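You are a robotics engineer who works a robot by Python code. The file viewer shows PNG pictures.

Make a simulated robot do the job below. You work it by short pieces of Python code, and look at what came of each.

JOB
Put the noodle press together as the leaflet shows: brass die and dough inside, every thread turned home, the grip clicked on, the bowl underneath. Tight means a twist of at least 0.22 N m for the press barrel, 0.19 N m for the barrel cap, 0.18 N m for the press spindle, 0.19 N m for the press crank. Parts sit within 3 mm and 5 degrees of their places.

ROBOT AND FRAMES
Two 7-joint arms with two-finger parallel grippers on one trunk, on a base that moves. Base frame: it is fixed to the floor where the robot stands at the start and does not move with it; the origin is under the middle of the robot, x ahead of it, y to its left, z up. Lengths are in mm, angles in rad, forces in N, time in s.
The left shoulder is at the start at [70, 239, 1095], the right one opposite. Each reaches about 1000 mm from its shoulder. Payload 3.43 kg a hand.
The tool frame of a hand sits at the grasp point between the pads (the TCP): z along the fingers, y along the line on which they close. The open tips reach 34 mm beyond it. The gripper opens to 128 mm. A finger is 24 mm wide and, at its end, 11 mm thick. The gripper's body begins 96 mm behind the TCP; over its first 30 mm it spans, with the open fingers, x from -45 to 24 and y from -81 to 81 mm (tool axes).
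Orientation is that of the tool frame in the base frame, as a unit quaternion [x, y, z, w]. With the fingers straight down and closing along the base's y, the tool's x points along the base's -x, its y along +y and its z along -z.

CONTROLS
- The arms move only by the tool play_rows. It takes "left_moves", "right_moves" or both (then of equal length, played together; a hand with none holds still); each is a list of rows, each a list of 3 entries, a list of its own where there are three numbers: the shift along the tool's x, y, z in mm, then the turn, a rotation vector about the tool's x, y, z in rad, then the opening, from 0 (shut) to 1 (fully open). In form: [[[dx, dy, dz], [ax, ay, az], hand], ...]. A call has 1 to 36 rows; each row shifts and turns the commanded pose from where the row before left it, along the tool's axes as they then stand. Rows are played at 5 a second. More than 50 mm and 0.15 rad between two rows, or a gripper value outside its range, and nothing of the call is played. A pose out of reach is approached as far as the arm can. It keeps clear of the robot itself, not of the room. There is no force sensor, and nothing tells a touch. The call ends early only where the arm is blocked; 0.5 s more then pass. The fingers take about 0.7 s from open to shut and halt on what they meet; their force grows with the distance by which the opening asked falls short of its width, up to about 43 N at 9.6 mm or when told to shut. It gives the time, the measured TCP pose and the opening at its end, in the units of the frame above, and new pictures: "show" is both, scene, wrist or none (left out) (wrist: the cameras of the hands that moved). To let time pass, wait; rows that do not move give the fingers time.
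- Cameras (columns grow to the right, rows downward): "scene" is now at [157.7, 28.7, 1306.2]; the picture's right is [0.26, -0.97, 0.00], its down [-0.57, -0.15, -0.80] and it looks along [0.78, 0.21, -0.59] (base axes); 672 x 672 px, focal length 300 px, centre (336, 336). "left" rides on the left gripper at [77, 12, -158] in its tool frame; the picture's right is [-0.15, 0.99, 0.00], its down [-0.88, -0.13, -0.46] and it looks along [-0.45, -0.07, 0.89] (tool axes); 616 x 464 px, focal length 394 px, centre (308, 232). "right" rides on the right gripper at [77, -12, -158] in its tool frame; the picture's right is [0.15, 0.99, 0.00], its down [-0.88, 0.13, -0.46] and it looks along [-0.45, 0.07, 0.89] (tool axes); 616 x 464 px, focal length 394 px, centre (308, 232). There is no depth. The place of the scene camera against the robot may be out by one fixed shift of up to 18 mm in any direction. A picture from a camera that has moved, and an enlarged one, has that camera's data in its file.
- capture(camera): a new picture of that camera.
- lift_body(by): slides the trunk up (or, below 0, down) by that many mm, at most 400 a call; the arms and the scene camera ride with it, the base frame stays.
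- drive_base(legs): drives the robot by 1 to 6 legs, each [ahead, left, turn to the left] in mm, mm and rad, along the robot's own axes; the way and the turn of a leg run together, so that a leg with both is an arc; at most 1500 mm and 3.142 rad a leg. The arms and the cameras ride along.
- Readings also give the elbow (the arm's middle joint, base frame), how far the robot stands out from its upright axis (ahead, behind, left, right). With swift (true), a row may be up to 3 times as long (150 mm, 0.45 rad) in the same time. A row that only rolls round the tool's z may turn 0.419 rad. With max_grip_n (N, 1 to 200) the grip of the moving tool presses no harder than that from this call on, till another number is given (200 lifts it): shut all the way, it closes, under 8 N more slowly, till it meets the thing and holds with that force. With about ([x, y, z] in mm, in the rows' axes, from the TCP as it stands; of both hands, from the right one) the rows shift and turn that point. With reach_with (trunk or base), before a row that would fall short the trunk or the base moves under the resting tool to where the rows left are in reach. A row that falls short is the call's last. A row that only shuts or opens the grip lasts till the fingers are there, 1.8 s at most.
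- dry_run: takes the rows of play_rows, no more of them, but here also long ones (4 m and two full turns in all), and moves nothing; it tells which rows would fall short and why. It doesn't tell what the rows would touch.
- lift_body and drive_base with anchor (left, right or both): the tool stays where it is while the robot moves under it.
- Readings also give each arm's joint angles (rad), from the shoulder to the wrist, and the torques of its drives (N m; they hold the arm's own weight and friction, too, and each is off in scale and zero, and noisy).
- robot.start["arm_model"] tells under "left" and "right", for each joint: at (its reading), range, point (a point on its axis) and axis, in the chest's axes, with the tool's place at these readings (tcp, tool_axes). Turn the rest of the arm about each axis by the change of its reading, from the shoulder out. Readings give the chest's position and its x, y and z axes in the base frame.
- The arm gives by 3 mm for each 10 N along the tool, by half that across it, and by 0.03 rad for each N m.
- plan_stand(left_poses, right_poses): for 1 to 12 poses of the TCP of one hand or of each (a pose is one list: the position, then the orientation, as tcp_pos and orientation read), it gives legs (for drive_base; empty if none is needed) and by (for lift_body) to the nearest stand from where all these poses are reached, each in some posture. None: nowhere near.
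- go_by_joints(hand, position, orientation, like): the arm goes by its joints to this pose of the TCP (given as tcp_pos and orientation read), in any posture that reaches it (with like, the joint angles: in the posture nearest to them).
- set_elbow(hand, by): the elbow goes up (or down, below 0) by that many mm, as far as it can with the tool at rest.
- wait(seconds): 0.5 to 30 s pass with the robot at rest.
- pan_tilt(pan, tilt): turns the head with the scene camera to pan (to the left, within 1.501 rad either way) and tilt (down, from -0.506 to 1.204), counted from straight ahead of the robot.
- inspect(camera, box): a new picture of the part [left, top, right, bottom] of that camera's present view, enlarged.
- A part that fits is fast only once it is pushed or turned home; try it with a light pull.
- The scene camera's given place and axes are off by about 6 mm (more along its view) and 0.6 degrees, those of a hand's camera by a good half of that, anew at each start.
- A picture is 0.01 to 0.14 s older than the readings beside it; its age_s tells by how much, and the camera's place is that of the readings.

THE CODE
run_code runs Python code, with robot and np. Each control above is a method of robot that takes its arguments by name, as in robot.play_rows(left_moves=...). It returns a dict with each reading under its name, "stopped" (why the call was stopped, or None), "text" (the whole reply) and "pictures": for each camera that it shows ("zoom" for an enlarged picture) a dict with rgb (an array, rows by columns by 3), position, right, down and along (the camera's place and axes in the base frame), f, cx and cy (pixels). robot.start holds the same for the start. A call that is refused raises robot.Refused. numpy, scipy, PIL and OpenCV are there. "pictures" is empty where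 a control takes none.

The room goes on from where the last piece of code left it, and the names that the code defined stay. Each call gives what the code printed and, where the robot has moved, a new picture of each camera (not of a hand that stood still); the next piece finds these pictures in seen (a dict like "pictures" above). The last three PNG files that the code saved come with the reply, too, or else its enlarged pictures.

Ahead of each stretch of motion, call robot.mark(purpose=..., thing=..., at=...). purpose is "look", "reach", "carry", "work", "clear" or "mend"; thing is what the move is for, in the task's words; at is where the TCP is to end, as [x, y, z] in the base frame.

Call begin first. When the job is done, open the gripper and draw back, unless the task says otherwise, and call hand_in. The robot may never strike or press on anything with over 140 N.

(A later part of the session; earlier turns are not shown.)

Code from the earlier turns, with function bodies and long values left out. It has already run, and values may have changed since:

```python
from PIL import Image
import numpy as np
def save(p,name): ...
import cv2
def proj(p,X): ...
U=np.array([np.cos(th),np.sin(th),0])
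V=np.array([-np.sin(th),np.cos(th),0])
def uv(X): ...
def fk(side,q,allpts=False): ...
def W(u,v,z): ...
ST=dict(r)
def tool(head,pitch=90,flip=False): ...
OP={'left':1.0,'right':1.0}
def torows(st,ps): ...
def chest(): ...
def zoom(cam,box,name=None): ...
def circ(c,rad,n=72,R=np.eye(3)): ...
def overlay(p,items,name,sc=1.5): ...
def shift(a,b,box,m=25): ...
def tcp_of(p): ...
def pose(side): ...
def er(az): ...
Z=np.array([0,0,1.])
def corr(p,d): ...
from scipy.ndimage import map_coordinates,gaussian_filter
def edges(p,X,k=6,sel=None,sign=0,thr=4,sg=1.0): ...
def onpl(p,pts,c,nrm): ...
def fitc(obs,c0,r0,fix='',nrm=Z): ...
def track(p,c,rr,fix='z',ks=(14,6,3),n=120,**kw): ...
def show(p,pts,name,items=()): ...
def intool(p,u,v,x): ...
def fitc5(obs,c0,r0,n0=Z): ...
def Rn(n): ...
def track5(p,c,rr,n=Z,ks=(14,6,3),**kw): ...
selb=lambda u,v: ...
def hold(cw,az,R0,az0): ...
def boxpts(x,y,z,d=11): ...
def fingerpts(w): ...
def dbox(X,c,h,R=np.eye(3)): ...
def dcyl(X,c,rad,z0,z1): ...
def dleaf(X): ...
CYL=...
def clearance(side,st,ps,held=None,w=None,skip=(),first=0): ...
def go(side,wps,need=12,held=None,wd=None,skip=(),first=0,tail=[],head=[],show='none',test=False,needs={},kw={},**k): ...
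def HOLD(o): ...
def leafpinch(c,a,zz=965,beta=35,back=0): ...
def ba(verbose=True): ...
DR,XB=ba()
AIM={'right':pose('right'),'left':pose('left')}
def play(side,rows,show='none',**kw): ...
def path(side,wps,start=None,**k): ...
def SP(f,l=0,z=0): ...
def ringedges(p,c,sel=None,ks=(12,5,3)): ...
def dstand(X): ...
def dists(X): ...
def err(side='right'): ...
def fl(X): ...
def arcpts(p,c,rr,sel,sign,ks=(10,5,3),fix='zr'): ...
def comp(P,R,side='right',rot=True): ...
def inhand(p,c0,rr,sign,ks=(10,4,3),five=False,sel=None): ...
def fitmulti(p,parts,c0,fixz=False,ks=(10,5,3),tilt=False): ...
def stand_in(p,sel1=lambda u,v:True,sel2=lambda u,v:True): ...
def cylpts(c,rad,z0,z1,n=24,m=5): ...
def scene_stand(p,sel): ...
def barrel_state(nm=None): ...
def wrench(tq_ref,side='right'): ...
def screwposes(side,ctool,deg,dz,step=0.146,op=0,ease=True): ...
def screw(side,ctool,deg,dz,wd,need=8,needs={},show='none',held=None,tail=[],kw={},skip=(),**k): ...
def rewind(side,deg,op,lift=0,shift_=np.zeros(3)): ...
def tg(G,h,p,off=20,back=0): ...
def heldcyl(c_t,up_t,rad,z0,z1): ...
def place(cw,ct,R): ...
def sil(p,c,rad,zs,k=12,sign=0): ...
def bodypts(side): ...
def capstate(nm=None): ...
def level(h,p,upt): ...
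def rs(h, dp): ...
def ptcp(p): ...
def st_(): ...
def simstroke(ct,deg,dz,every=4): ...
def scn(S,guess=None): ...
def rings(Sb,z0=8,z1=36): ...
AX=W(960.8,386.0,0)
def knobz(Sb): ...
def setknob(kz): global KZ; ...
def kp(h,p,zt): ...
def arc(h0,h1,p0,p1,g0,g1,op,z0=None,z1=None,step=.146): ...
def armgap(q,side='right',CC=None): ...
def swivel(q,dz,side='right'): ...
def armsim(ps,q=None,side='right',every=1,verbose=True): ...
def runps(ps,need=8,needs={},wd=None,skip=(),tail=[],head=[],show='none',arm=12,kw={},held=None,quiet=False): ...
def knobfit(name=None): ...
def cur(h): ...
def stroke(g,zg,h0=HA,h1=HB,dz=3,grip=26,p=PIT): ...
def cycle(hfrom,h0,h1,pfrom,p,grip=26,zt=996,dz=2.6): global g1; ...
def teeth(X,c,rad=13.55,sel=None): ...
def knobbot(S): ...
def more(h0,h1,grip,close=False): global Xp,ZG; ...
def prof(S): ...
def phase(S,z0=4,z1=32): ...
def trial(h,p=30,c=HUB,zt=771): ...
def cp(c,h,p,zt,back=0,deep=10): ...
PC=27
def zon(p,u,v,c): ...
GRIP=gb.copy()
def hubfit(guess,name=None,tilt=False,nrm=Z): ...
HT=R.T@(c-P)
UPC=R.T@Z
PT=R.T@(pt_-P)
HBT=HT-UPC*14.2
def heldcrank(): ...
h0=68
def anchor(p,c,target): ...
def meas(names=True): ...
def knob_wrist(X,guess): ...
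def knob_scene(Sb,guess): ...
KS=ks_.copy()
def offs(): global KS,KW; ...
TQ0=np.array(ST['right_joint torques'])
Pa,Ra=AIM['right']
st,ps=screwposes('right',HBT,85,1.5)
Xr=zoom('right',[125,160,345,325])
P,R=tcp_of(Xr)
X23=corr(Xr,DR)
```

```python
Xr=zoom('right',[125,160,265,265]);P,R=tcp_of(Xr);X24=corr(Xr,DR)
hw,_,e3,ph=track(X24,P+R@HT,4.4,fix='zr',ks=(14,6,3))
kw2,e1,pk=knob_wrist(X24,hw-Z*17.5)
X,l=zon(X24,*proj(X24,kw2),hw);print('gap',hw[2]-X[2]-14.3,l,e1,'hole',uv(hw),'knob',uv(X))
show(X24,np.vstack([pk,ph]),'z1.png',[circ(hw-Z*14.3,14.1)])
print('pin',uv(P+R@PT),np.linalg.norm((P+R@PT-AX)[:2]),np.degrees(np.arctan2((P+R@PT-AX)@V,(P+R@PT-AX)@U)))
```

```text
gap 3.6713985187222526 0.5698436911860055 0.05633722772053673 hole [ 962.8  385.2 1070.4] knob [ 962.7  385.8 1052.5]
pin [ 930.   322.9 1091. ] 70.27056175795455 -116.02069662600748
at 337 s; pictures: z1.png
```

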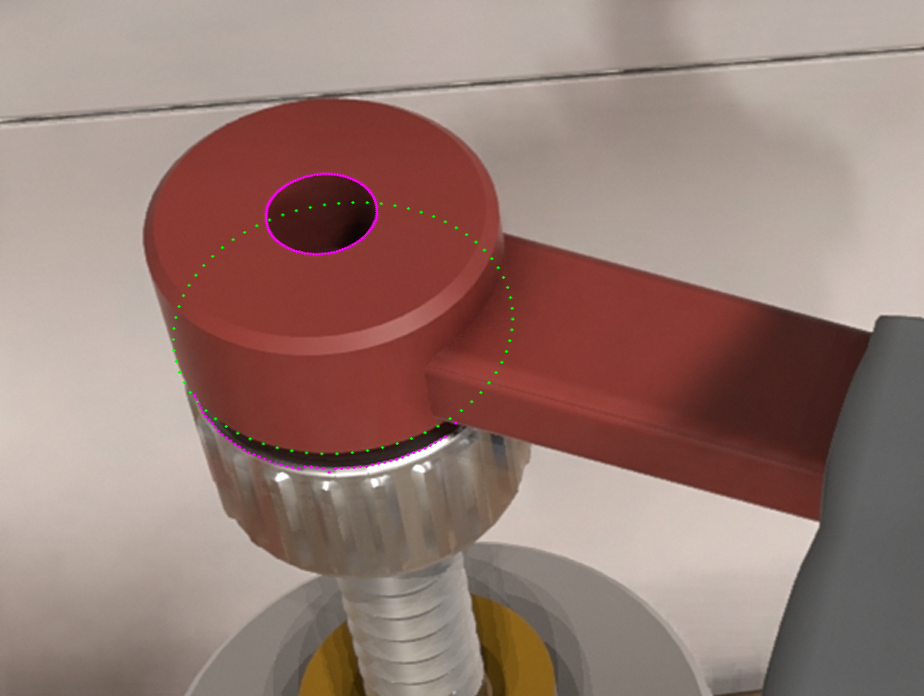

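```python
GP=PT-UPC*12     # the pin's gripped spot, tool frame
Pa,Ra=AIM['right'];pin_a=Pa+Ra@GP
CC=AX-W(1.2,.7,0);RAD=70.6
CS=dict(az=float(np.degrees(np.arctan2((pin_a-CC)@V,(pin_a-CC)@U))),h=h0-85,z=pin_a[2],turn=85.)
print(CS,np.linalg.norm((pin_a-CC)[:2]))
def circle(deg,h1=None,dz=None,lift=0,step=10.,hfrac=.7,ease=True):
    h1=CS['h'] if h1 is None else h1;dz=deg/360*1.25 if dz is None else dz
    N=int(np.ceil(deg/step+(1 if ease else 0)));wt=np.ones(N)
    if ease and N>2: wt[0]=wt[-1]=.5
    s=np.cumsum(wt)/wt.sum();out=[];Pa,Ra=AIM['right'];r0=np.linalg.norm((Pa+Ra@GP-CC)[:2])
    for t in s:
        k=min(t/hfrac,1);k=k*k*(3-2*k);k2=min(t*deg/40,1);R=level(CS['h']+(h1-CS['h'])*k,PC,UPC)
        out.append((CC+er(CS['az']-deg*t)*(r0+(RAD-r0)*k2)+Z*(CS['z']-dz*t+lift*k2)-R@GP,R,0))
    return out,dict(az=CS['az']-deg,h=h1,z=CS['z']-dz+lift,turn=CS['turn']+deg)
def crank(deg,grip=12,**k):
    ps,new=circle(deg,**k);robot.mark(purpose='work',thing='press crank',at=ps[-1][0].tolist())
    r=runps(ps,need=9,wd=7,skip=('stud','knob'),kw=dict(max_grip_n=grip))
    if r: CS.update(new)
    return r
ps,new=circle(300,h1=58,lift=2.5);armsim(ps,every=4)
r=crank(300,h1=58,lift=2.5)
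S19=zoom('scene',[325,265,395,335],'z2.png');Xr=zoom('right',[130,130,370,310]);P,R=tcp_of(Xr);X25=corr(Xr,DR);overlay(X25,[circ(P+R@PT,2.5)],'z1.png');print(CS)
```

```text
{'az': -116.65931440296107, 'h': -17, 'z': np.float64(1076.6662420270868), 'turn': 85.0} 70.32131716264998
0 [1.94, 1.12, -2.11, 2.21, -2.57, 1.79, 2.0] e0.000 elb [ 707.   63. 1284.] wr [ 704.  390. 1198.] {}
4 [1.94, 1.1, -2.11, 2.31, -2.6, 1.77, 1.98] e0.000 elb [ 709.   70. 1287.] wr [ 667.  394. 1200.] {}
8 [1.96, 1.17, -2.13, 2.33, -2.7, 1.47, 1.8] e0.000 elb [ 698.   44. 1282.] wr [ 670.  371. 1200.] {}
12 [2.0, 1.28, -2.16, 2.18, -2.71, 0.93, 1.48] e0.000 elb [ 675.    3. 1269.] wr [ 732.  329. 1200.] {}
16 [2.12, 1.3, -2.32, 1.89, -2.34, 0.37, 0.96] e0.000 elb [ 667.   -7. 1277.] wr [ 826.  281. 1200.] {'shelf': 58}
20 [2.07, 1.3, -2.27, 1.64, -1.11, 0.26, -0.37] e0.000 elb [ 669.   -6. 1271.] wr [ 895.  235. 1200.] {'shelf': 50}
24 [1.97, 1.38, -2.13, 1.56, -0.94, 0.37, -0.62] e0.000 elb [ 655.  -26. 1251.] wr [ 910.  189. 1199.] {'shelf': 55}
28 [2.01, 1.49, -2.12, 1.61, -0.96, 0.44, -0.65] e0.000 elb [ 626.  -60. 1235.] wr [ 893.  145. 1199.] {}
30 [2.03, 1.54, -2.11, 1.66, -1.02, 0.46, -0.61] e0.000 elb [ 612.  -74. 1227.] wr [ 879.  132. 1199.] {}
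31 rows; clearance {} arm {}
   at [ 991.8  313.2 1094.5] err [2.3 2.  2.1] rot err [-0.0062, -0.0013, -0.0089] w 7.8 elbow z 1229.3 q [1.813, 1.546, -1.887, 1.677, -1.086, 0.457, -0.55] tq [11.53, -4.99, 13.44, -0.03, 0.44, -1.25, 0.01] t 343.7
{'az': -416.65931440296106, 'h': 58, 'z': np.float64(1078.12457536042), 'turn': 385.0}
at 344 s; pictures: scene, right, z2.png, z1.png
```

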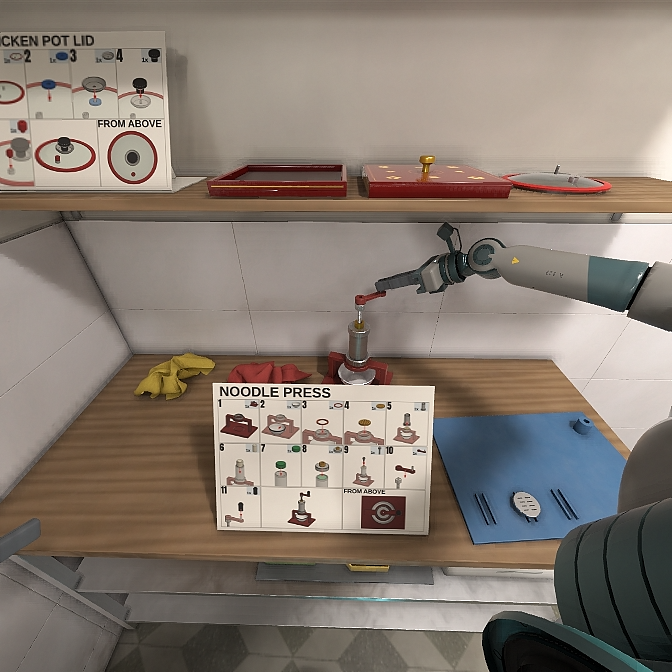

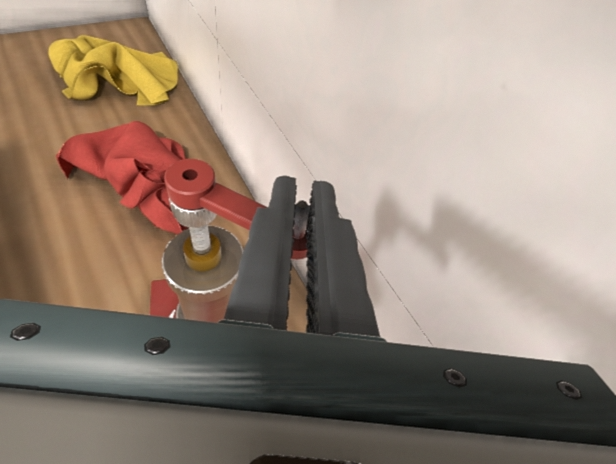

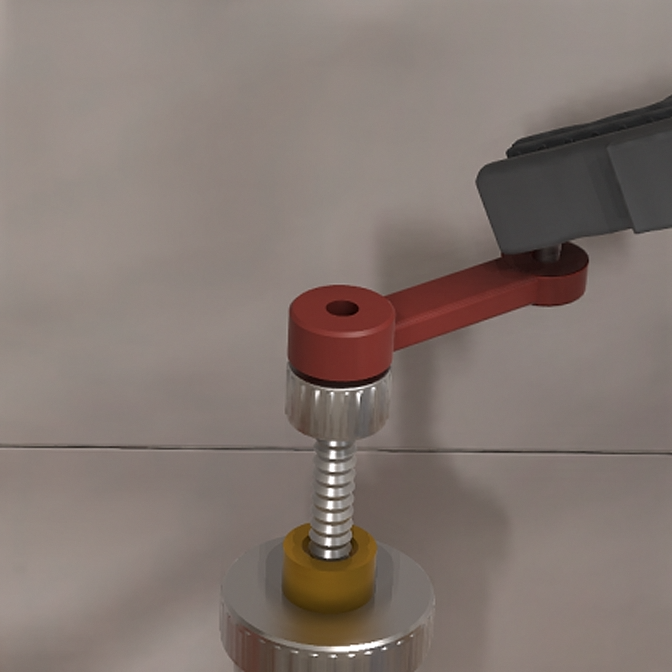

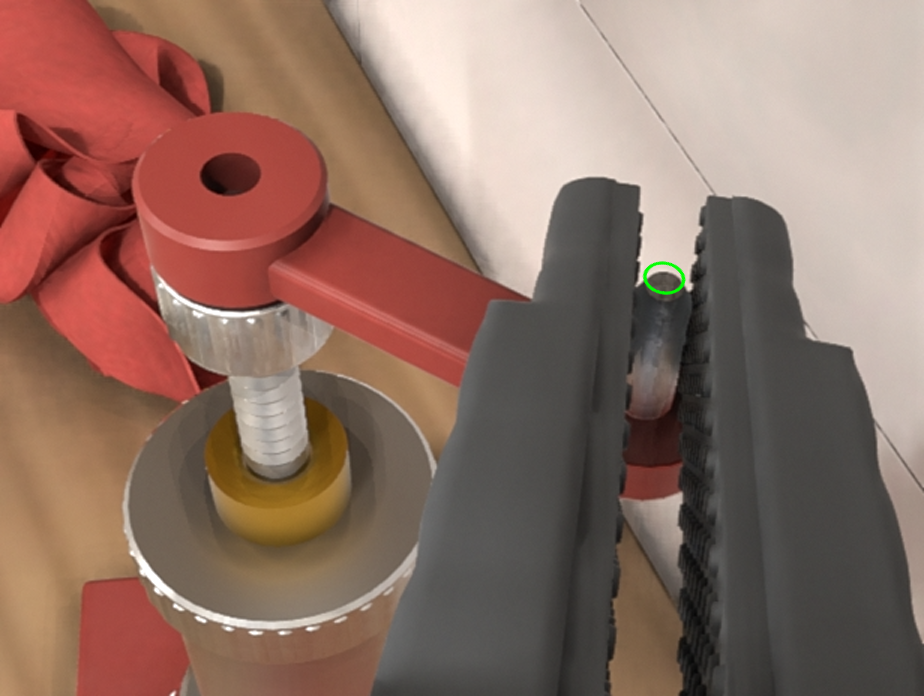

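```python
def gap(name='z2.png'):
    global KS
    S=zoom('scene',[340,275,385,320]);Sb=dict(S);Sb['position']=S['position']+W(.5,10,0)
    c0=proj(Sb,KS)
    KS,n_,e,pk=fitmulti(Sb,[(0,13.55,0,lambda u,v:v>c0[1]+22),(-16.3,14.1,0,lambda u,v:v>c0[1]+100 and abs(u-c0[0]+4)>36)],KS,fixz=True,ks=(12,5,3))
    hs,_,e4,ph=track(Sb,KS+Z*16.5,4.45,fix='zr',ks=(14,6,3));X,l=zon(Sb,*proj(Sb,hs),KS)
    print('gap %.2f'%(X[2]-KS[2]-14.3),'side %.2f'%l,'KS',uv(KS),round(e,2),round(e4,2))
    S2_=zoom('scene',[352,296,370,314]);
    if name: show(Sb,np.vstack([pk,ph]),name);save(S2_,'z3.png')
    return X[2]-KS[2]-14.3
g=gap()
```

```text
gap 2.59 side -0.26 KS [ 960.9  387.1 1056. ] 0.09 0.04
at 344 s; pictures: z2.png, z3.png
```

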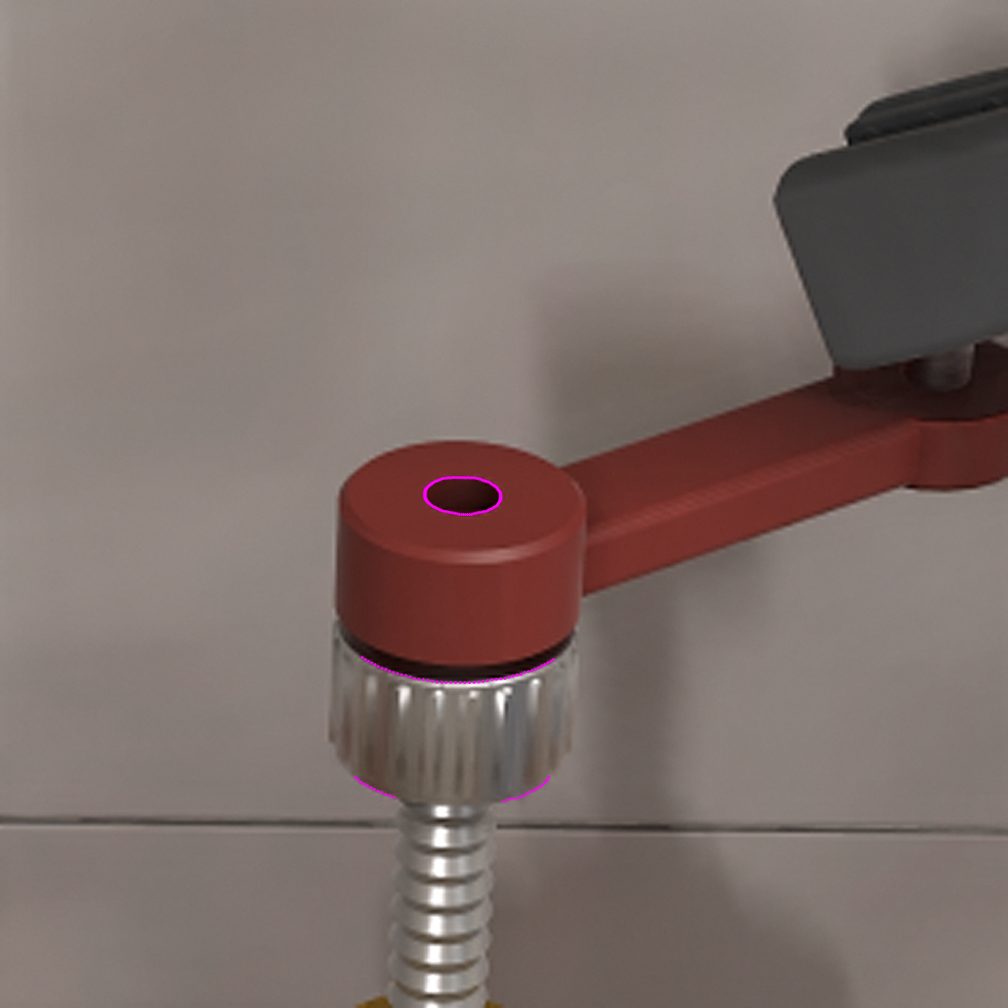

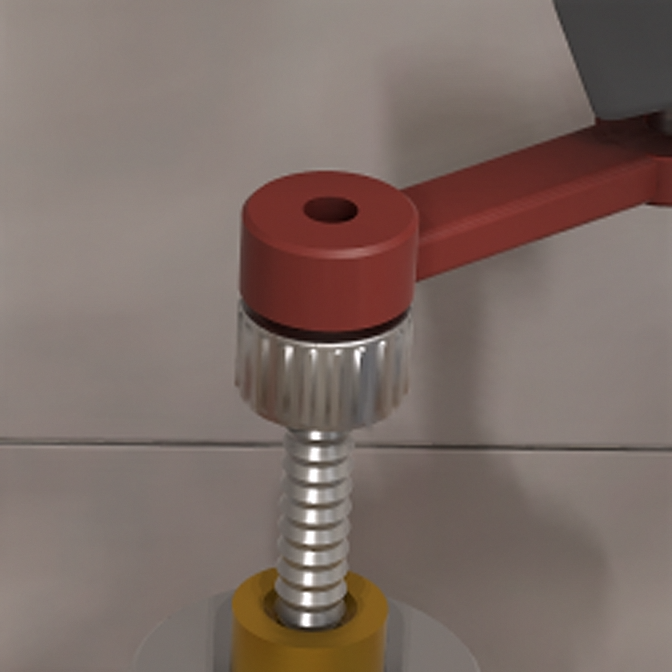

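```python
CC=AX-W(1.9,1.2,0)
ps,new=circle(360,step=11);armsim(ps,every=4)
r=crank(360,step=11,lift=-1)
if r:
    g=gap(None)
    if g>1.15: r=crank(240,step=11);g=gap()
Xr=zoom('right',[150,130,450,355]);P,R=tcp_of(Xr);X25=corr(Xr,DR);overlay(X25,[circ(P+R@PT,2.5)],'z1.png');print(CS)
```

```text
0 [1.81, 1.56, -1.89, 1.68, -1.06, 0.46, -0.59] e0.000 elb [ 608.  -80. 1227.] wr [ 872.  129. 1199.] {}
4 [1.81, 1.66, -1.87, 1.87, -1.26, 0.45, -0.38] e0.000 elb [ 573. -108. 1217.] wr [ 820.  123. 1199.] {}
8 [1.78, 1.67, -1.84, 2.03, -1.59, 0.42, -0.03] e0.000 elb [ 570. -110. 1217.] wr [ 778.  155. 1199.] {}
12 [1.77, 1.57, -1.86, 2.08, -1.9, 0.42, 0.33] e0.000 elb [ 602.  -85. 1225.] wr [ 770.  207. 1199.] {}
16 [1.76, 1.44, -1.86, 1.98, -1.97, 0.4, 0.43] e0.000 elb [ 642.  -47. 1235.] wr [ 800.  250. 1199.] {}
20 [1.77, 1.36, -1.89, 1.8, -1.72, 0.34, 0.19] e0.000 elb [ 665.  -18. 1242.] wr [ 852.  260. 1199.] {}
24 [1.73, 1.34, -1.85, 1.63, -1.3, 0.36, -0.26] e0.000 elb [ 668.  -14. 1239.] wr [ 896.  232. 1198.] {}
28 [1.67, 1.41, -1.77, 1.57, -1.07, 0.42, -0.54] e0.000 elb [ 652.  -35. 1232.] wr [ 909.  182. 1198.] {}
32 [1.67, 1.53, -1.76, 1.65, -1.04, 0.46, -0.6] e0.000 elb [ 618.  -71. 1227.] wr [ 883.  136. 1198.] {}
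33 [1.67, 1.54, -1.76, 1.66, -1.04, 0.46, -0.6] e0.000 elb [ 613.  -76. 1226.] wr [ 878.  132. 1198.] {}
34 rows; clearance {} arm {}
   at [ 991.   310.6 1091.2] err [ 2.2 -0.2  1.1] rot err [-0.007, -0.0002, -0.0094] w 7.7 elbow z 1224.0 q [1.653, 1.548, -1.726, 1.676, -1.082, 0.461, -0.559] tq [11.13, -1.02, 11.51, -0.57, 0.2, -0.7, 0.01] t 351.0
gap 1.31 side -0.21 KS [ 961.   386.9 1056. ] 0.08 0.03
23 rows; clearance {} arm {}
   at [ 985.4  433.6 1090.8] err [3.8 0.8 1.5] rot err [-0.005, 0.0006, -0.0051] w 7.7 elbow z 1231.8 q [1.67, 1.356, -1.766, 1.738, -1.592, 0.372, 0.035] tq [17.31, -1.01, 13.69, -1.72, -0.19, -1.52, 0.03] t 356.1
gap 0.59 side -0.07 KS [ 960.7  386.9 1056. ] 0.13 0.05
{'az': -1016.6593144029611, 'h': 58, 'z': np.float64(1075.0412420270868), 'turn': 985.0}
at 356 s; pictures: scene, right, z2.png, z3.png, z1.png
```

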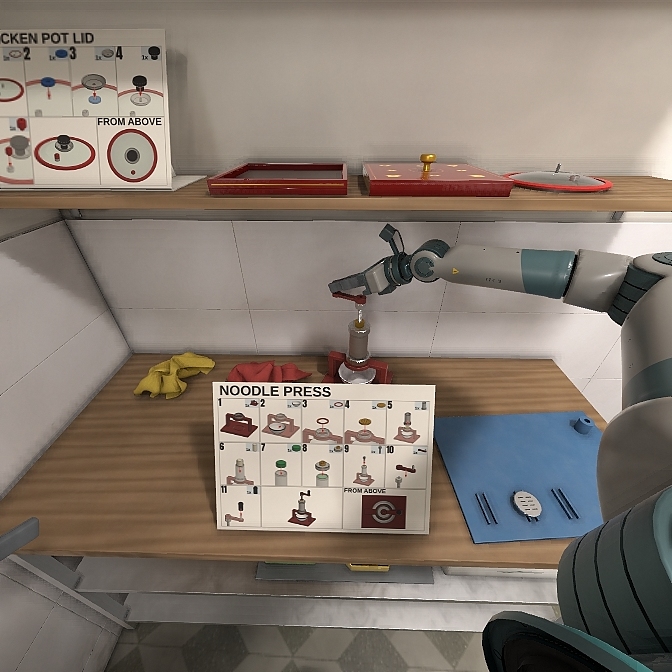

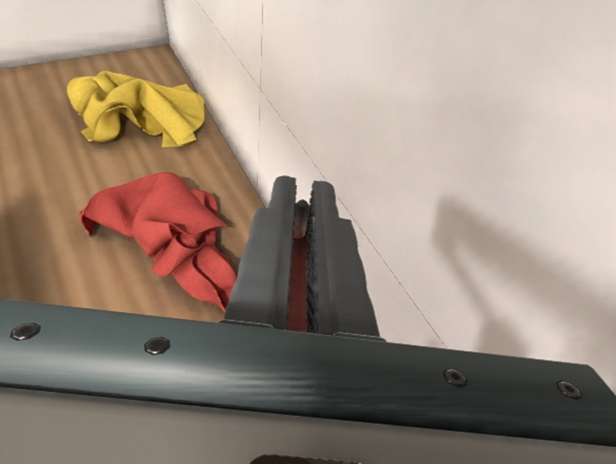

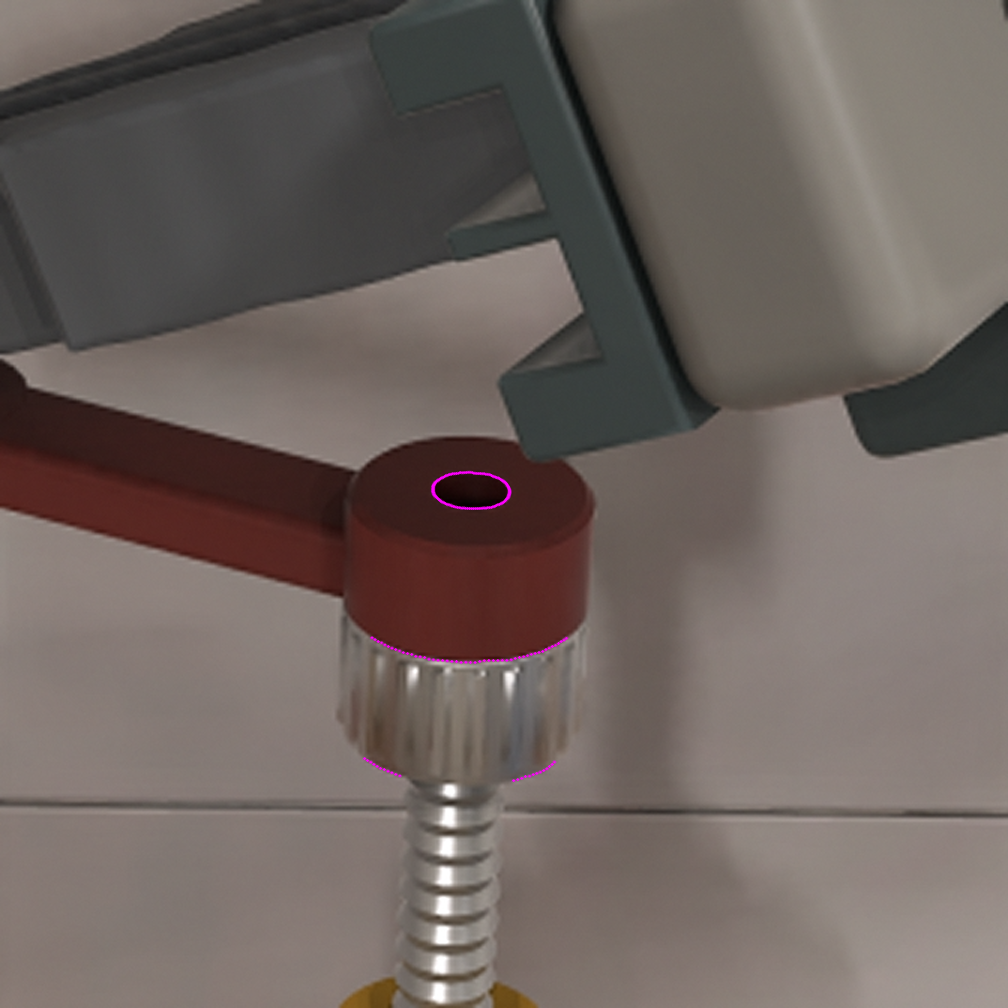

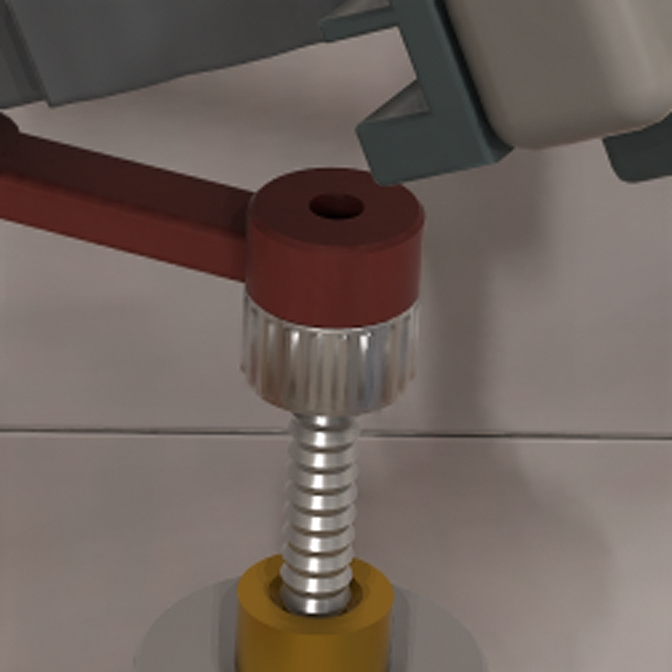

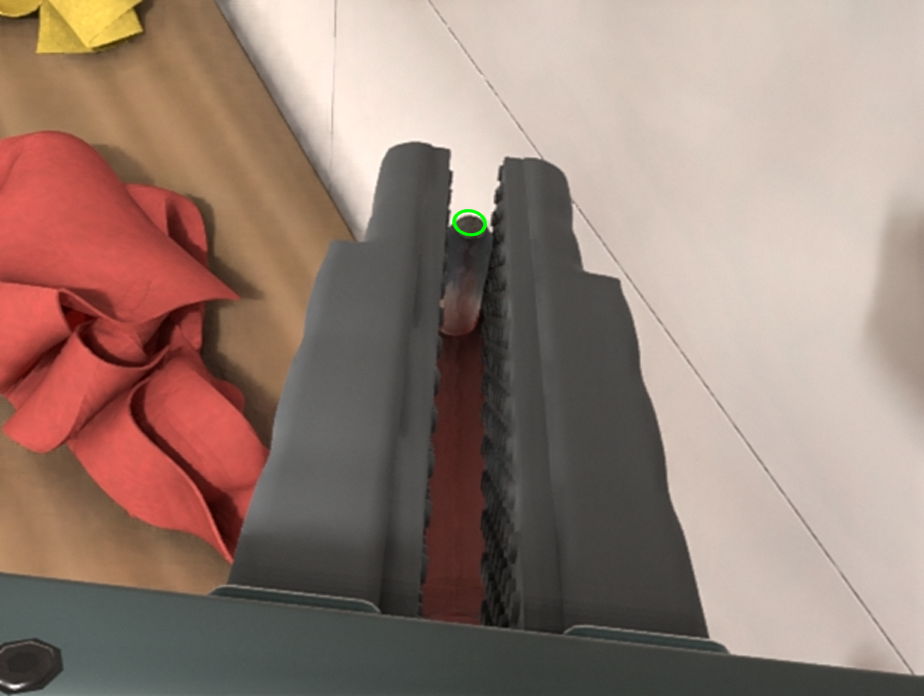

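```python
LOG=[]
def state():
    global KS
    S=zoom('scene',[340,275,385,320]);Sb=dict(S);Sb['position']=S['position']+W(.5,10,0);c0=proj(Sb,KS)
    KS,n_,e,pk=fitmulti(Sb,[(0,13.55,0,lambda u,v:v>c0[1]+22),(-16.3,14.1,0,lambda u,v:v>c0[1]+100 and abs(u-c0[0]+4)>36)],KS,fixz=True,ks=(12,5,3))
    hs,_,e4,ph=track(Sb,KS+Z*14.6,4.45,fix='zr',ks=(14,6,3));X,l=zon(Sb,*proj(Sb,hs),KS)
    c=proj(Sb,KS);M=np.float32([[1,0,110-c[0]],[0,1,130-c[1]]]);crop=cv2.warpAffine(S['rgb'],M,(220,280),flags=cv2.INTER_CUBIC)
    q=np.array(ST['right_joint angles']);p,R,pts,axs=fk('right',q,True);C,CR=chest();t=CR.T@er(CS['az']-90);pin=p+R@GP
    Jt=np.cross(axs,pin-pts)@t/1000
    e_=err();L=dict(turn=CS['turn'],KS=KS.copy(),tq=np.array(ST['right_joint torques']),Jt=Jt,lag=-float(e_@er(CS['az']-90)),crop=crop,w=ST['right_width'],gap=X[2]-KS[2]-14.3)
    dF=0
    if LOG:
        w_=1/np.array([1.1,1.1,.6,.6,.15,.15,.07])**2;dF=float((Jt*w_)@(L['tq']-LOG[-1]['tq'])/((Jt*w_)@Jt))
    L['dF']=dF;LOG.append(L)
    print('turn %d az %d'%(CS['turn'],(CS['az']+180)%360-180),'knob',uv(KS)[:2].round(2).tolist(),'gap %.2f lag %.1f dF %.1f w %.1f'%(L['gap'],L['lag'],dF,L['w']),'tq',L['tq'].tolist(),'J',Jt.round(2).tolist());return L
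def step(deg,grip=12):
    ps,new=circle(deg,step=6 if deg<20 else 10,ease=deg>20);robot.mark(purpose='work',thing='press crank',at=ps[-1][0].tolist())
    r=play('right',torows(AIM['right'],ps),max_grip_n=grip)
    if not r['stopped']: CS.update(new)
    return state()
CC=AX-W(2.4,0.7,0)
state();ps,new=circle(220);print({n:(round(d),i) for n,(d,i) in clearance('right',AIM['right'],ps,None,8).items() if d<30})
L=step(50);K0=LOG[0]['KS']
for i in range(5):
    if np.linalg.norm(L['KS']-K0)>1.0 or L['w']>8.6: break
    L=step(12)
    if L['dF']>3: break
Image.fromarray(np.hstack([l['crop'] for l in LOG[-7:]])).save('z1.png')
```

```text
turn 985 az 63 knob [960.76, 386.91] gap 0.59 lag -3.0 dF 0.0 w 7.7 tq [17.31, -1.01, 13.69, -1.72, -0.19, -1.52, 0.03] J [0.07, 0.47, 0.03, -0.57, -0.1, -0.0, -0.0]
{'fing/stud': (28, 4)}
turn 1035 az 13 knob [960.91, 386.96] gap 0.32 lag -1.0 dF -0.2 w 7.8 tq [12.98, -0.32, 10.17, -1.11, 0.11, -0.54, 0.11] J [-0.06, 0.72, -0.09, -0.46, -0.08, 0.01, -0.0]
turn 1047 az 1 knob [960.89, 387.21] gap 0.28 lag 0.6 dF 2.3 w 7.3 tq [12.92, 1.59, 11.34, -2.68, -0.09, -0.94, 0.16] J [-0.08, 0.71, -0.1, -0.39, -0.07, 0.02, -0.0]
turn 1059 az -10 knob [960.97, 387.13] gap 0.34 lag 1.4 dF -0.5 w 7.4 tq [13.4, 3.09, 11.42, -1.57, -0.11, -1.1, 0.07] J [-0.11, 0.67, -0.12, -0.3, -0.06, 0.05, -0.0]
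turn 1071 az -22 knob [960.76, 387.31] gap 0.23 lag 2.3 dF 2.6 w 7.4 tq [12.59, 3.19, 11.82, -1.8, 0.0, -0.46, 0.08] J [-0.13, 0.6, -0.13, -0.2, -0.04, 0.08, -0.0]
turn 1083 az -34 knob [960.76, 387.24] gap 0.30 lag 2.7 dF 4.0 w 7.3 tq [9.78, 4.02, 10.5, -0.09, 0.01, 0.09, 0.1] J [-0.14, 0.51, -0.14, -0.09, -0.02, 0.11, 0.0]
at 361 s; pictures: scene, right, z1.png
```

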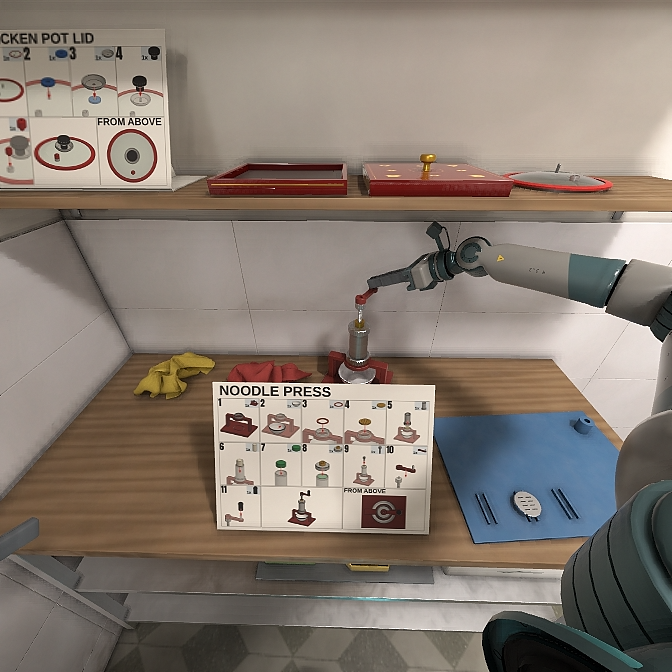

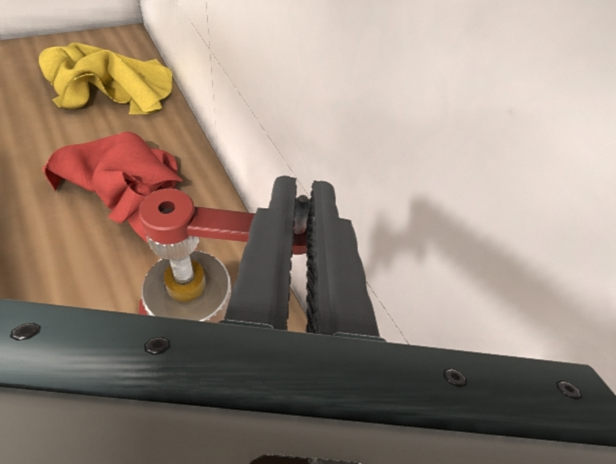

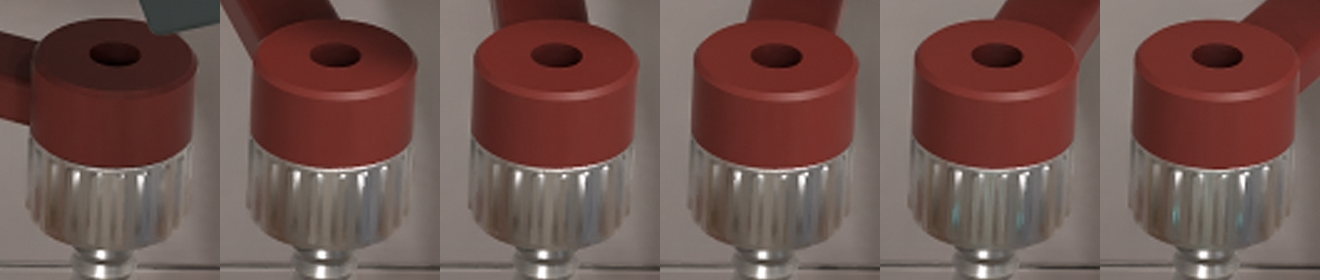

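```python
def knurl(a,b):
    A=a.astype(np.float32).mean(2)[176:232];B=b.astype(np.float32).mean(2)[176:232]
    A=A-gaussian_filter(A,(0,6));B=B-gaussian_filter(B,(0,6));res=cv2.matchTemplate(B[:,55:160],A[:,68:147],cv2.TM_CCOEFF_NORMED)[0];i=res.argmax()
    d=.5*(res[i-1]-res[i+1])/(res[i-1]-2*res[i]+res[i+1]) if 0<i<len(res)-1 else 0
    return round(float((i+d-13)/1.42),1),round(float(res[i]),2)
print([knurl(LOG[0]['crop'],l['crop']) for l in LOG])
def pinpos():
    Xr=zoom('right',[270,170,340,260]);P,R=tcp_of(Xr);X=corr(Xr,DR);return X,P,R
pc=[]
def pinshift(X):
    return shift(pc[0],X,(285,120,335,175),m=100)
pc.append(pinpos()[0])
for i in range(5):
    L=step(12);k=knurl(LOG[-2]['crop'],L['crop']);X=pinpos()[0];pc.append(X);ps_=pinshift(X);print('    knurl',k,'pin px',ps_)
    if np.linalg.norm(L['KS']-K0)>1.0 or L['w']>8.6 or abs(k[0])>1.2 or k[1]<.6 or abs(ps_[1])>25: break
Image.fromarray(np.hstack([l['crop'] for l in LOG[-6:]])).save('z1.png');Image.fromarray(np.hstack([x['rgb'][:,220:400] for x in pc])).save('z2.png')
```

```text
[(0.0, 1.0), (0.3, 0.93), (1.2, 0.93), (1.0, 0.94), (1.5, 0.93), (1.3, 0.89)]
turn 1095 az -46 knob [961.11, 385.72] gap 0.23 lag 6.2 dF 8.8 w 7.4 tq [9.53, 4.07, 9.06, 0.84, 0.51, 1.46, 0.01] J [-0.15, 0.4, -0.15, 0.02, -0.0, 0.13, 0.0]
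    knurl (-2.6, 0.9) pin px (7.87, -72.03, 0.9)
at 362 s; pictures: scene, right, z1.png, z2.png
```

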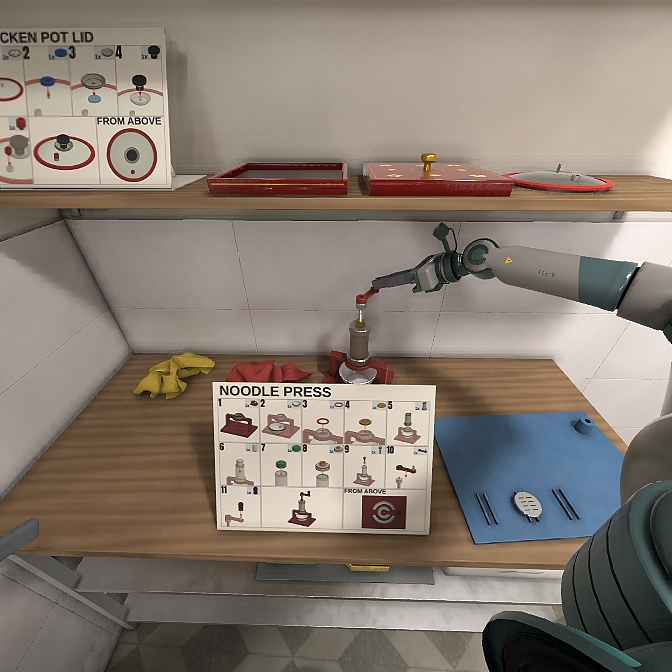

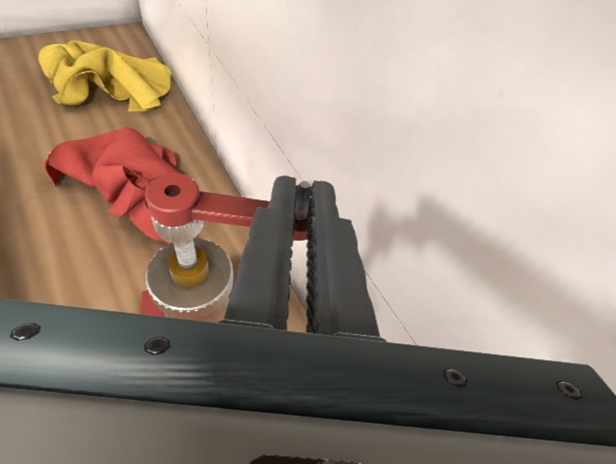

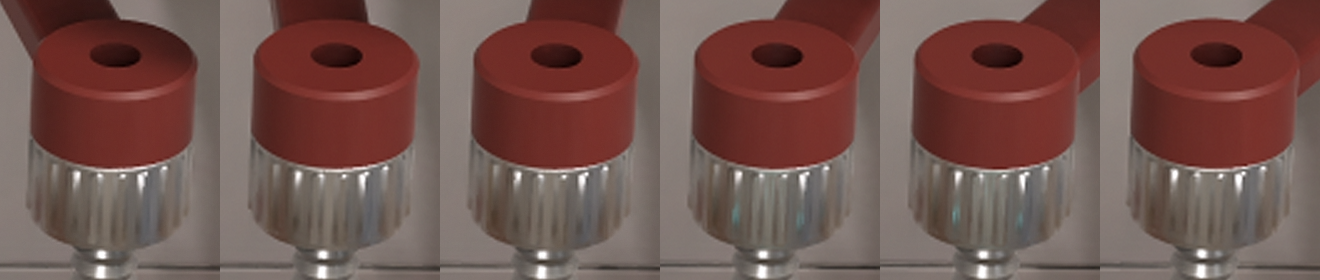

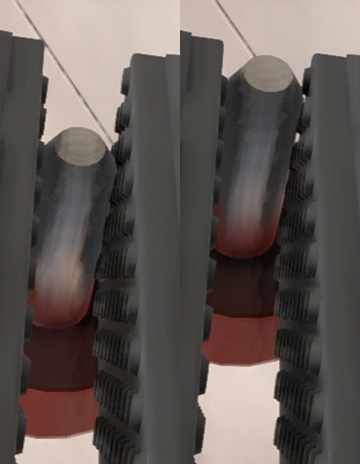

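```python
PINP=AX+er(-38)*70.3
CYL['hub']=(960.8,386,14.2,1052,1070);CYL['pin']=(*uv(PINP)[:2],4,1056,1090);CYL['boss']=(*uv(PINP)[:2],12,1052,1062)
for i,t in enumerate((.3,.5,.7)): CYL['bar%d'%i]=(*uv(AX+er(-38)*70.3*t)[:2],9,1052,1062)
PG=20
def gp(c,h,p,back=0,tipd=12):
    R=tool(h,p,True);return c-R[:,2]*(34-tipd+back),R
Pa,Ra=AIM['right'];GC=np.r_[GRIP[:2],787.]
def plan(h):
    Ppre,Rg=gp(GC+Z*8,h,PG,back=55)
    wps=[(Pa-er(58)*55+Z*8,Ra,.25,.7),(W(820,20,1060),tool(55,25,True),.33),(Ppre+W(45,30,110),tool(h+3,PG+4,True),.36),(Ppre,Rg,.36,.6)]
    return wps,Ppre,Rg
OP['right']=.22
for h in(30,40,50,60):
    wps,Ppre,Rg=plan(h);st,ps=path('right',wps+[(*gp(GC,h,PG),.36,.4)],blend=[30,100,50,10])
    print(h,len(ps),{n:(round(d),i) for n,(d,i) in clearance('right',st,ps).items() if d<20});armsim(ps,every=100);print(robot.dry_run(right_moves=torows(st,ps))['text'][:300])
OP['right']=0
```

```text
30 26 {'fing/boss': (3, 1), 'fing/bar2': (3, 1), 'fing/mat': (4, 26), 'fing/bar1': (6, 1), 'fing/pin': (7, 1), 'fing/table': (9, 26), 'fing/grip': (11, 25), 'fing/bar0': (16, 1)}
0 [1.54, 1.55, -1.61, 1.66, -1.04, 0.48, -0.61] e0.000 elb [ 611.  -75. 1222.] wr [ 880.  129. 1198.] {}
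25 [1.75, 2.54, -2.54, 1.3, 0.2, 0.99, -2.38] e0.037 elb [ 211. -163. 1138.] wr [ 380. -307.  882.] {}
right hand would fall short: row 22 (row 22: joint 2, 3 at its end (1 is at the shoulder); short by 10.0 mm and 0.017 rad; another posture of the arm reaches the last pose; with reach_with the robot looks for a place from which the rows are in reach)
40 26 {'fing/boss': (3, 1), 'fing/bar2': (3, 1), 'fing/mat': (4, 26), 'fing/bar1': (6, 1), 'fing/pin': (7, 1), 'fing/table': (9, 26), 'fing/grip': (11, 25), 'fing/bar0': (16, 1)}
0 [1.54, 1.55, -1.61, 1.66, -1.04, 0.48, -0.61] e0.000 elb [ 611.  -75. 1222.] wr [ 880.  129. 1198.] {}
25 [1.83, 2.51, -2.51, 1.15, 0.02, 1.19, -2.31] e0.000 elb [ 228. -162. 1114.] wr [ 394. -335.  875.] {}
every row is in reach
50 26 {'fing/boss': (3, 1), 'fing/bar2': (3, 1), 'fing/mat': (4, 26), 'fing/bar1': (6, 1), 'fing/pin': (7, 1), 'fing/table': (9, 26), 'fing/grip': (11, 25), 'fing/bar0': (16, 1)}
0 [1.54, 1.55, -1.61, 1.66, -1.04, 0.48, -0.61] e0.000 elb [ 611.  -75. 1222.] wr [ 880.  129. 1198.] {}
25 [2.01, 2.53, -2.31, 0.97, -0.38, 1.43, -2.15] e0.000 elb [ 245. -147. 1063.] wr [ 424. -364.  875.] {}
every row is in reach
60 26 {'fing/boss': (3, 1), 'fing/bar2': (3, 1), 'fing/mat': (4, 26), 'fing/bar1': (6, 1), 'fing/pin': (7, 1), 'fing/table': (9, 26), 'fing/grip': (11, 25), 'fing/bar0': (16, 1)}
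0 [1.54, 1.55, -1.61, 1.66, -1.04, 0.48, -0.61] e0.000 elb [ 611.  -75. 1222.] wr [ 880.  129. 1198.] {}
25 [2.18, 2.48, -2.15, 0.77, -0.7, 1.72, -2.11] e0.000 elb [ 291. -137. 1027.] wr [ 458. -389.  875.] {}
every row is in reach
at 362 s; pictures: scene
```

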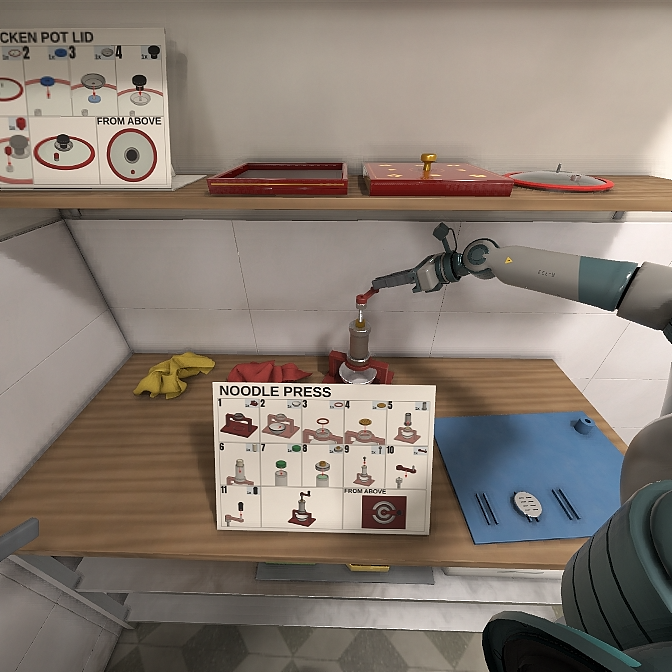

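```python
HG=52;Ppre,Rg=gp(GC+Z*7,HG,PG,back=45)
wps=[(Pa-er(58)*55+Z*10,Ra,.25,.7),(W(820,20,1060),tool(55,25,True),.33),(Ppre+W(45,30,110),tool(HG+3,PG+4,True),.36),(Ppre,Rg,.36,.6)]
OP['right']=.22;st,ps=path('right',wps,blend=[30,100,50])
robot.mark(purpose='clear',thing='press crank',at=ps[2][0].tolist())
r=play('right',[HOLD(.22)],max_grip_n=200)
robot.mark(purpose='reach',thing='grip',at=Ppre.tolist())
r=runps(ps,need=7,needs={'fing/boss':2,'fing/bar2':2,'fing/bar1':2,'fing/pin':5})
if r:
    Xr=zoom('right',[230,120,390,240]);P,R=tcp_of(Xr);X26=corr(Xr,DR);overlay(X26,[circ(GRIP,11),circ(GRIP+Z*43,7.8)],'z1.png');S20=zoom('scene',[340,275,385,320],'z2.png');S21=zoom('scene',[305,280,415,390],'z3.png')
```

```text
22 rows; clearance {'fing/boss': (3, 1), 'fing/bar2': (4, 1), 'fing/bar1': (6, 1), 'fing/pin': (7, 1), 'fing/bar0': (17, 1)} arm {}
   at [ 538.2 -225.9  818.6] err [-2.8  2.6  1.7] rot err [-0.0013, -0.0051, -0.0049] w 45.8 elbow z 1055.2 q [2.049, 2.548, -2.147, 0.85, -0.541, 1.62, -2.1] tq [-17.75, -10.31, 7.26, 0.17, 0.82, 0.62, 0.13] t 368.2
at 368 s; pictures: scene, right, z1.png, z2.png, z3.png
```

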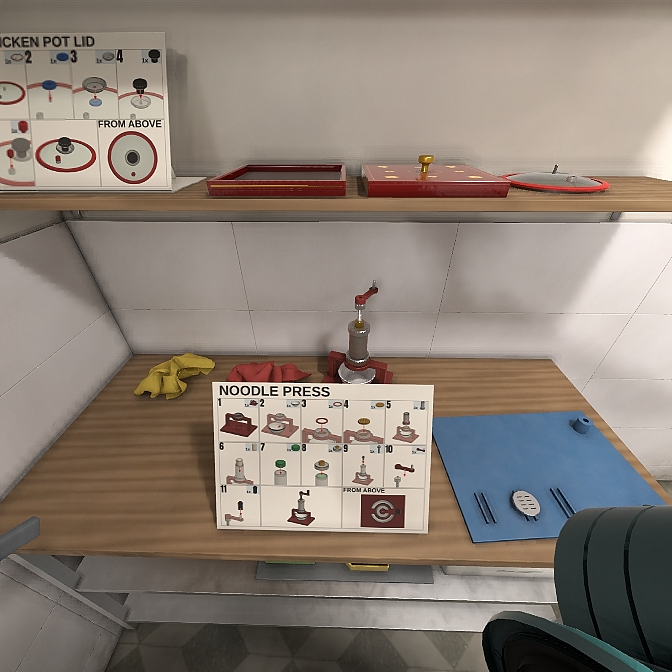

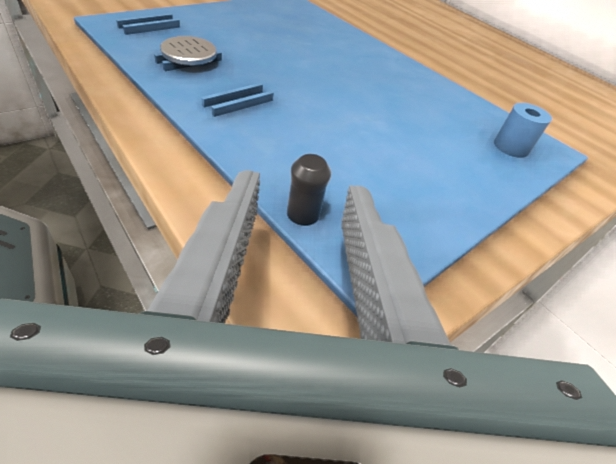

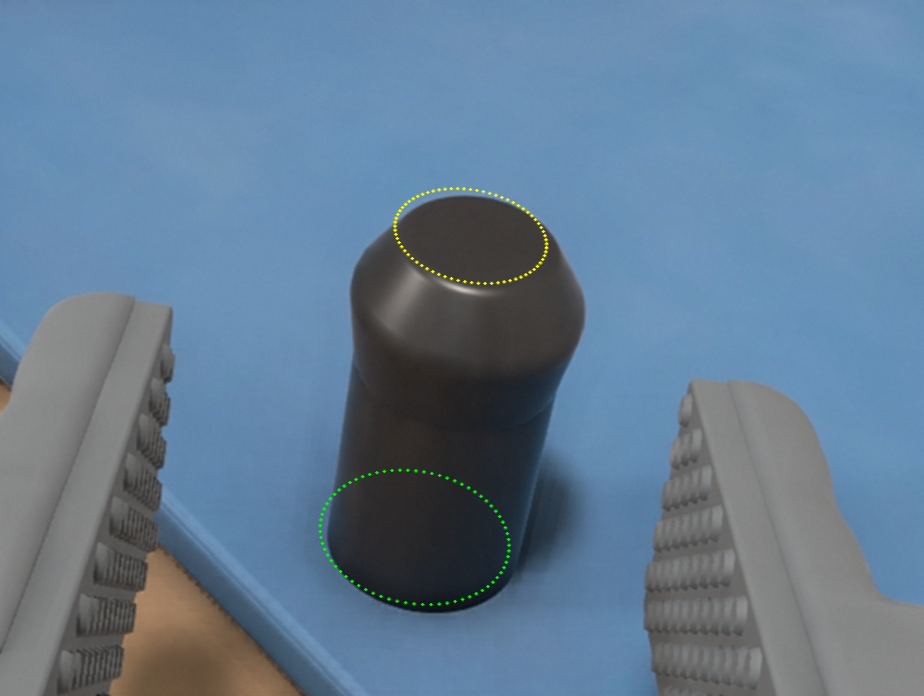

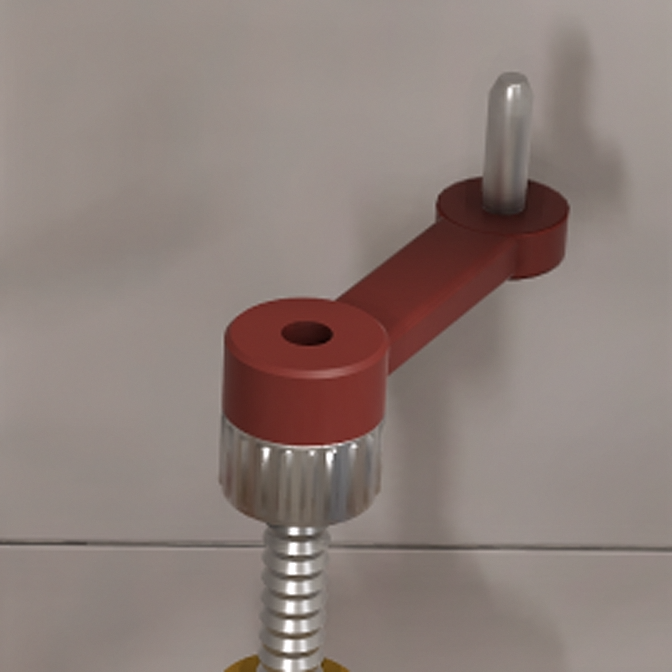

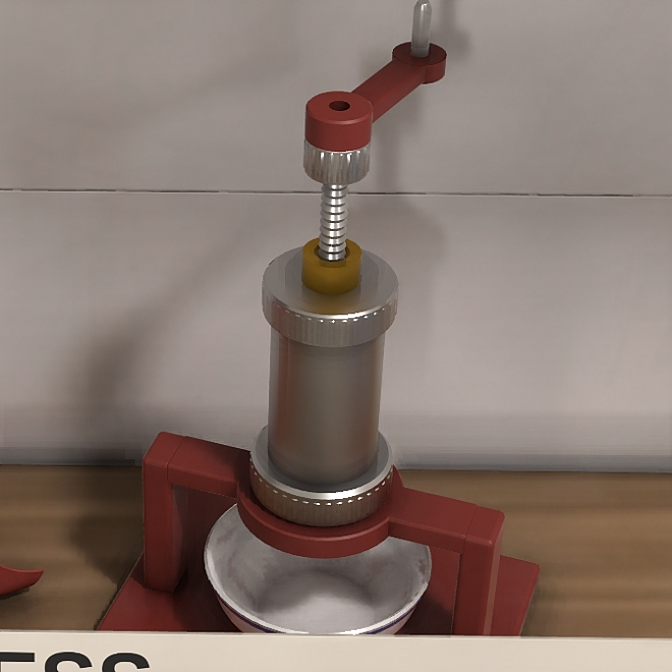

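```python
gb,gr,e,pe=track(X26,GRIP+W(-.3,-1.3,0),11,ks=(8,4,3),sel=lambda u,v:v>365);print(uv(gb),gr,e)
vw=gb-X26['position'];vw[2]=0;vw/=np.linalg.norm(vw)
for nm,(u,v),rad in(('bulge start',(448/1.5,430/1.5),11),('bulge max',(460/1.5,378/1.5),12),('top edge',(468/1.5,290/1.5),7.5)):
    print(nm,zon(X26,u,v,gb-vw*rad))
so,sd=sil(X26,gb,11.3,np.arange(772,812,3),k=14);print(np.c_[np.arange(772,812,3),so].round(2).tolist())
```

```text
[ 579.9 -180.2  768. ] 11.117878306318868 0.035134593362579736
bulge start (array([597.5, -80.6, 795.1]), -0.36988742231889343)
bulge max (array([597.2, -81.5, 803. ]), -0.5667794522261582)
top edge (array([598.8, -77.3, 810.6]), 0.29296064404668676)
[[772.0, 0.12, 11.12], [775.0, 0.12, 11.12], [778.0, 0.12, 11.12], [781.0, -0.18, 10.83], [784.0, -0.09, 10.92], [787.0, 0.0, 11.01], [790.0, 0.0, 11.01], [793.0, -0.03, 11.04], [796.0, -0.03, 11.33], [799.0, -0.03, 11.83], [802.0, -0.08, 12.27], [805.0, -0.05, 12.07], [808.0, -0.05, 10.92], [811.0, 0.0, 9.3]]
at 368 s; pictures: none, as the robot has not moved
```

```python
GRIP=gb.copy();CYL['grip']=(*uv(GRIP)[:2],12.2,768,811);PG=18.5
Pg,Rg=cp(GRIP,HG,PG,770.6,deep=4.5);A=comp(Pg,Rg);A0=A[0]-Rg[:,2]*18+Z*1.5
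st,ps=path('right',[(A0,A[1],.34,.5),(A[0],A[1],.3,.25)],blend=10)
robot.mark(purpose='reach',thing='grip',at=A[0].tolist())
r=runps(ps,need=0)
if r:
    Xr=zoom('right',[230,150,390,270]);P,R=tcp_of(Xr);X27=corr(Xr,DR)
    g2,gr2,e,pe=track(X27,GRIP,11.1,ks=(10,4,3),sel=lambda u,v,c=proj(X27,GRIP):v>c[1]+5);print(uv(g2),gr2,e)
    print('err to target',uv(P-Pg),'grip in tool',R.T@(g2+Z*16-P),'corner',uv(P+R@np.array([-12,0,34.])-g2));overlay(X27,[circ(g2,11.1),circ(g2+Z*43,7.8)],'z1.png')
```

```text
5 rows; clearance {'fing/mat': (1, 5), 'fing/grip': (3, 5), 'fing/table': (6, 5), 'body/table': (16, 5)} arm {}
   at [ 568.6 -199.8  791.5] err [0.7 1.9 0.4] rot err [-0.0043, -0.0036, -0.0088] w 38.0 elbow z 1029.1 q [2.131, 2.539, -2.19, 0.864, -0.565, 1.566, -2.089] tq [-15.29, -12.02, 6.56, 0.59, 0.76, 0.66, -0.02] t 370.4
[ 579.6 -179.5  768. ] 11.169655089752975 0.016119022442742548
err to target [ 3.5 -0.7 -1.3] grip in tool [ 0.2 -3.9 23.9] corner [6.5 2.  1.2]
at 370 s; pictures: scene, right, z1.png
```

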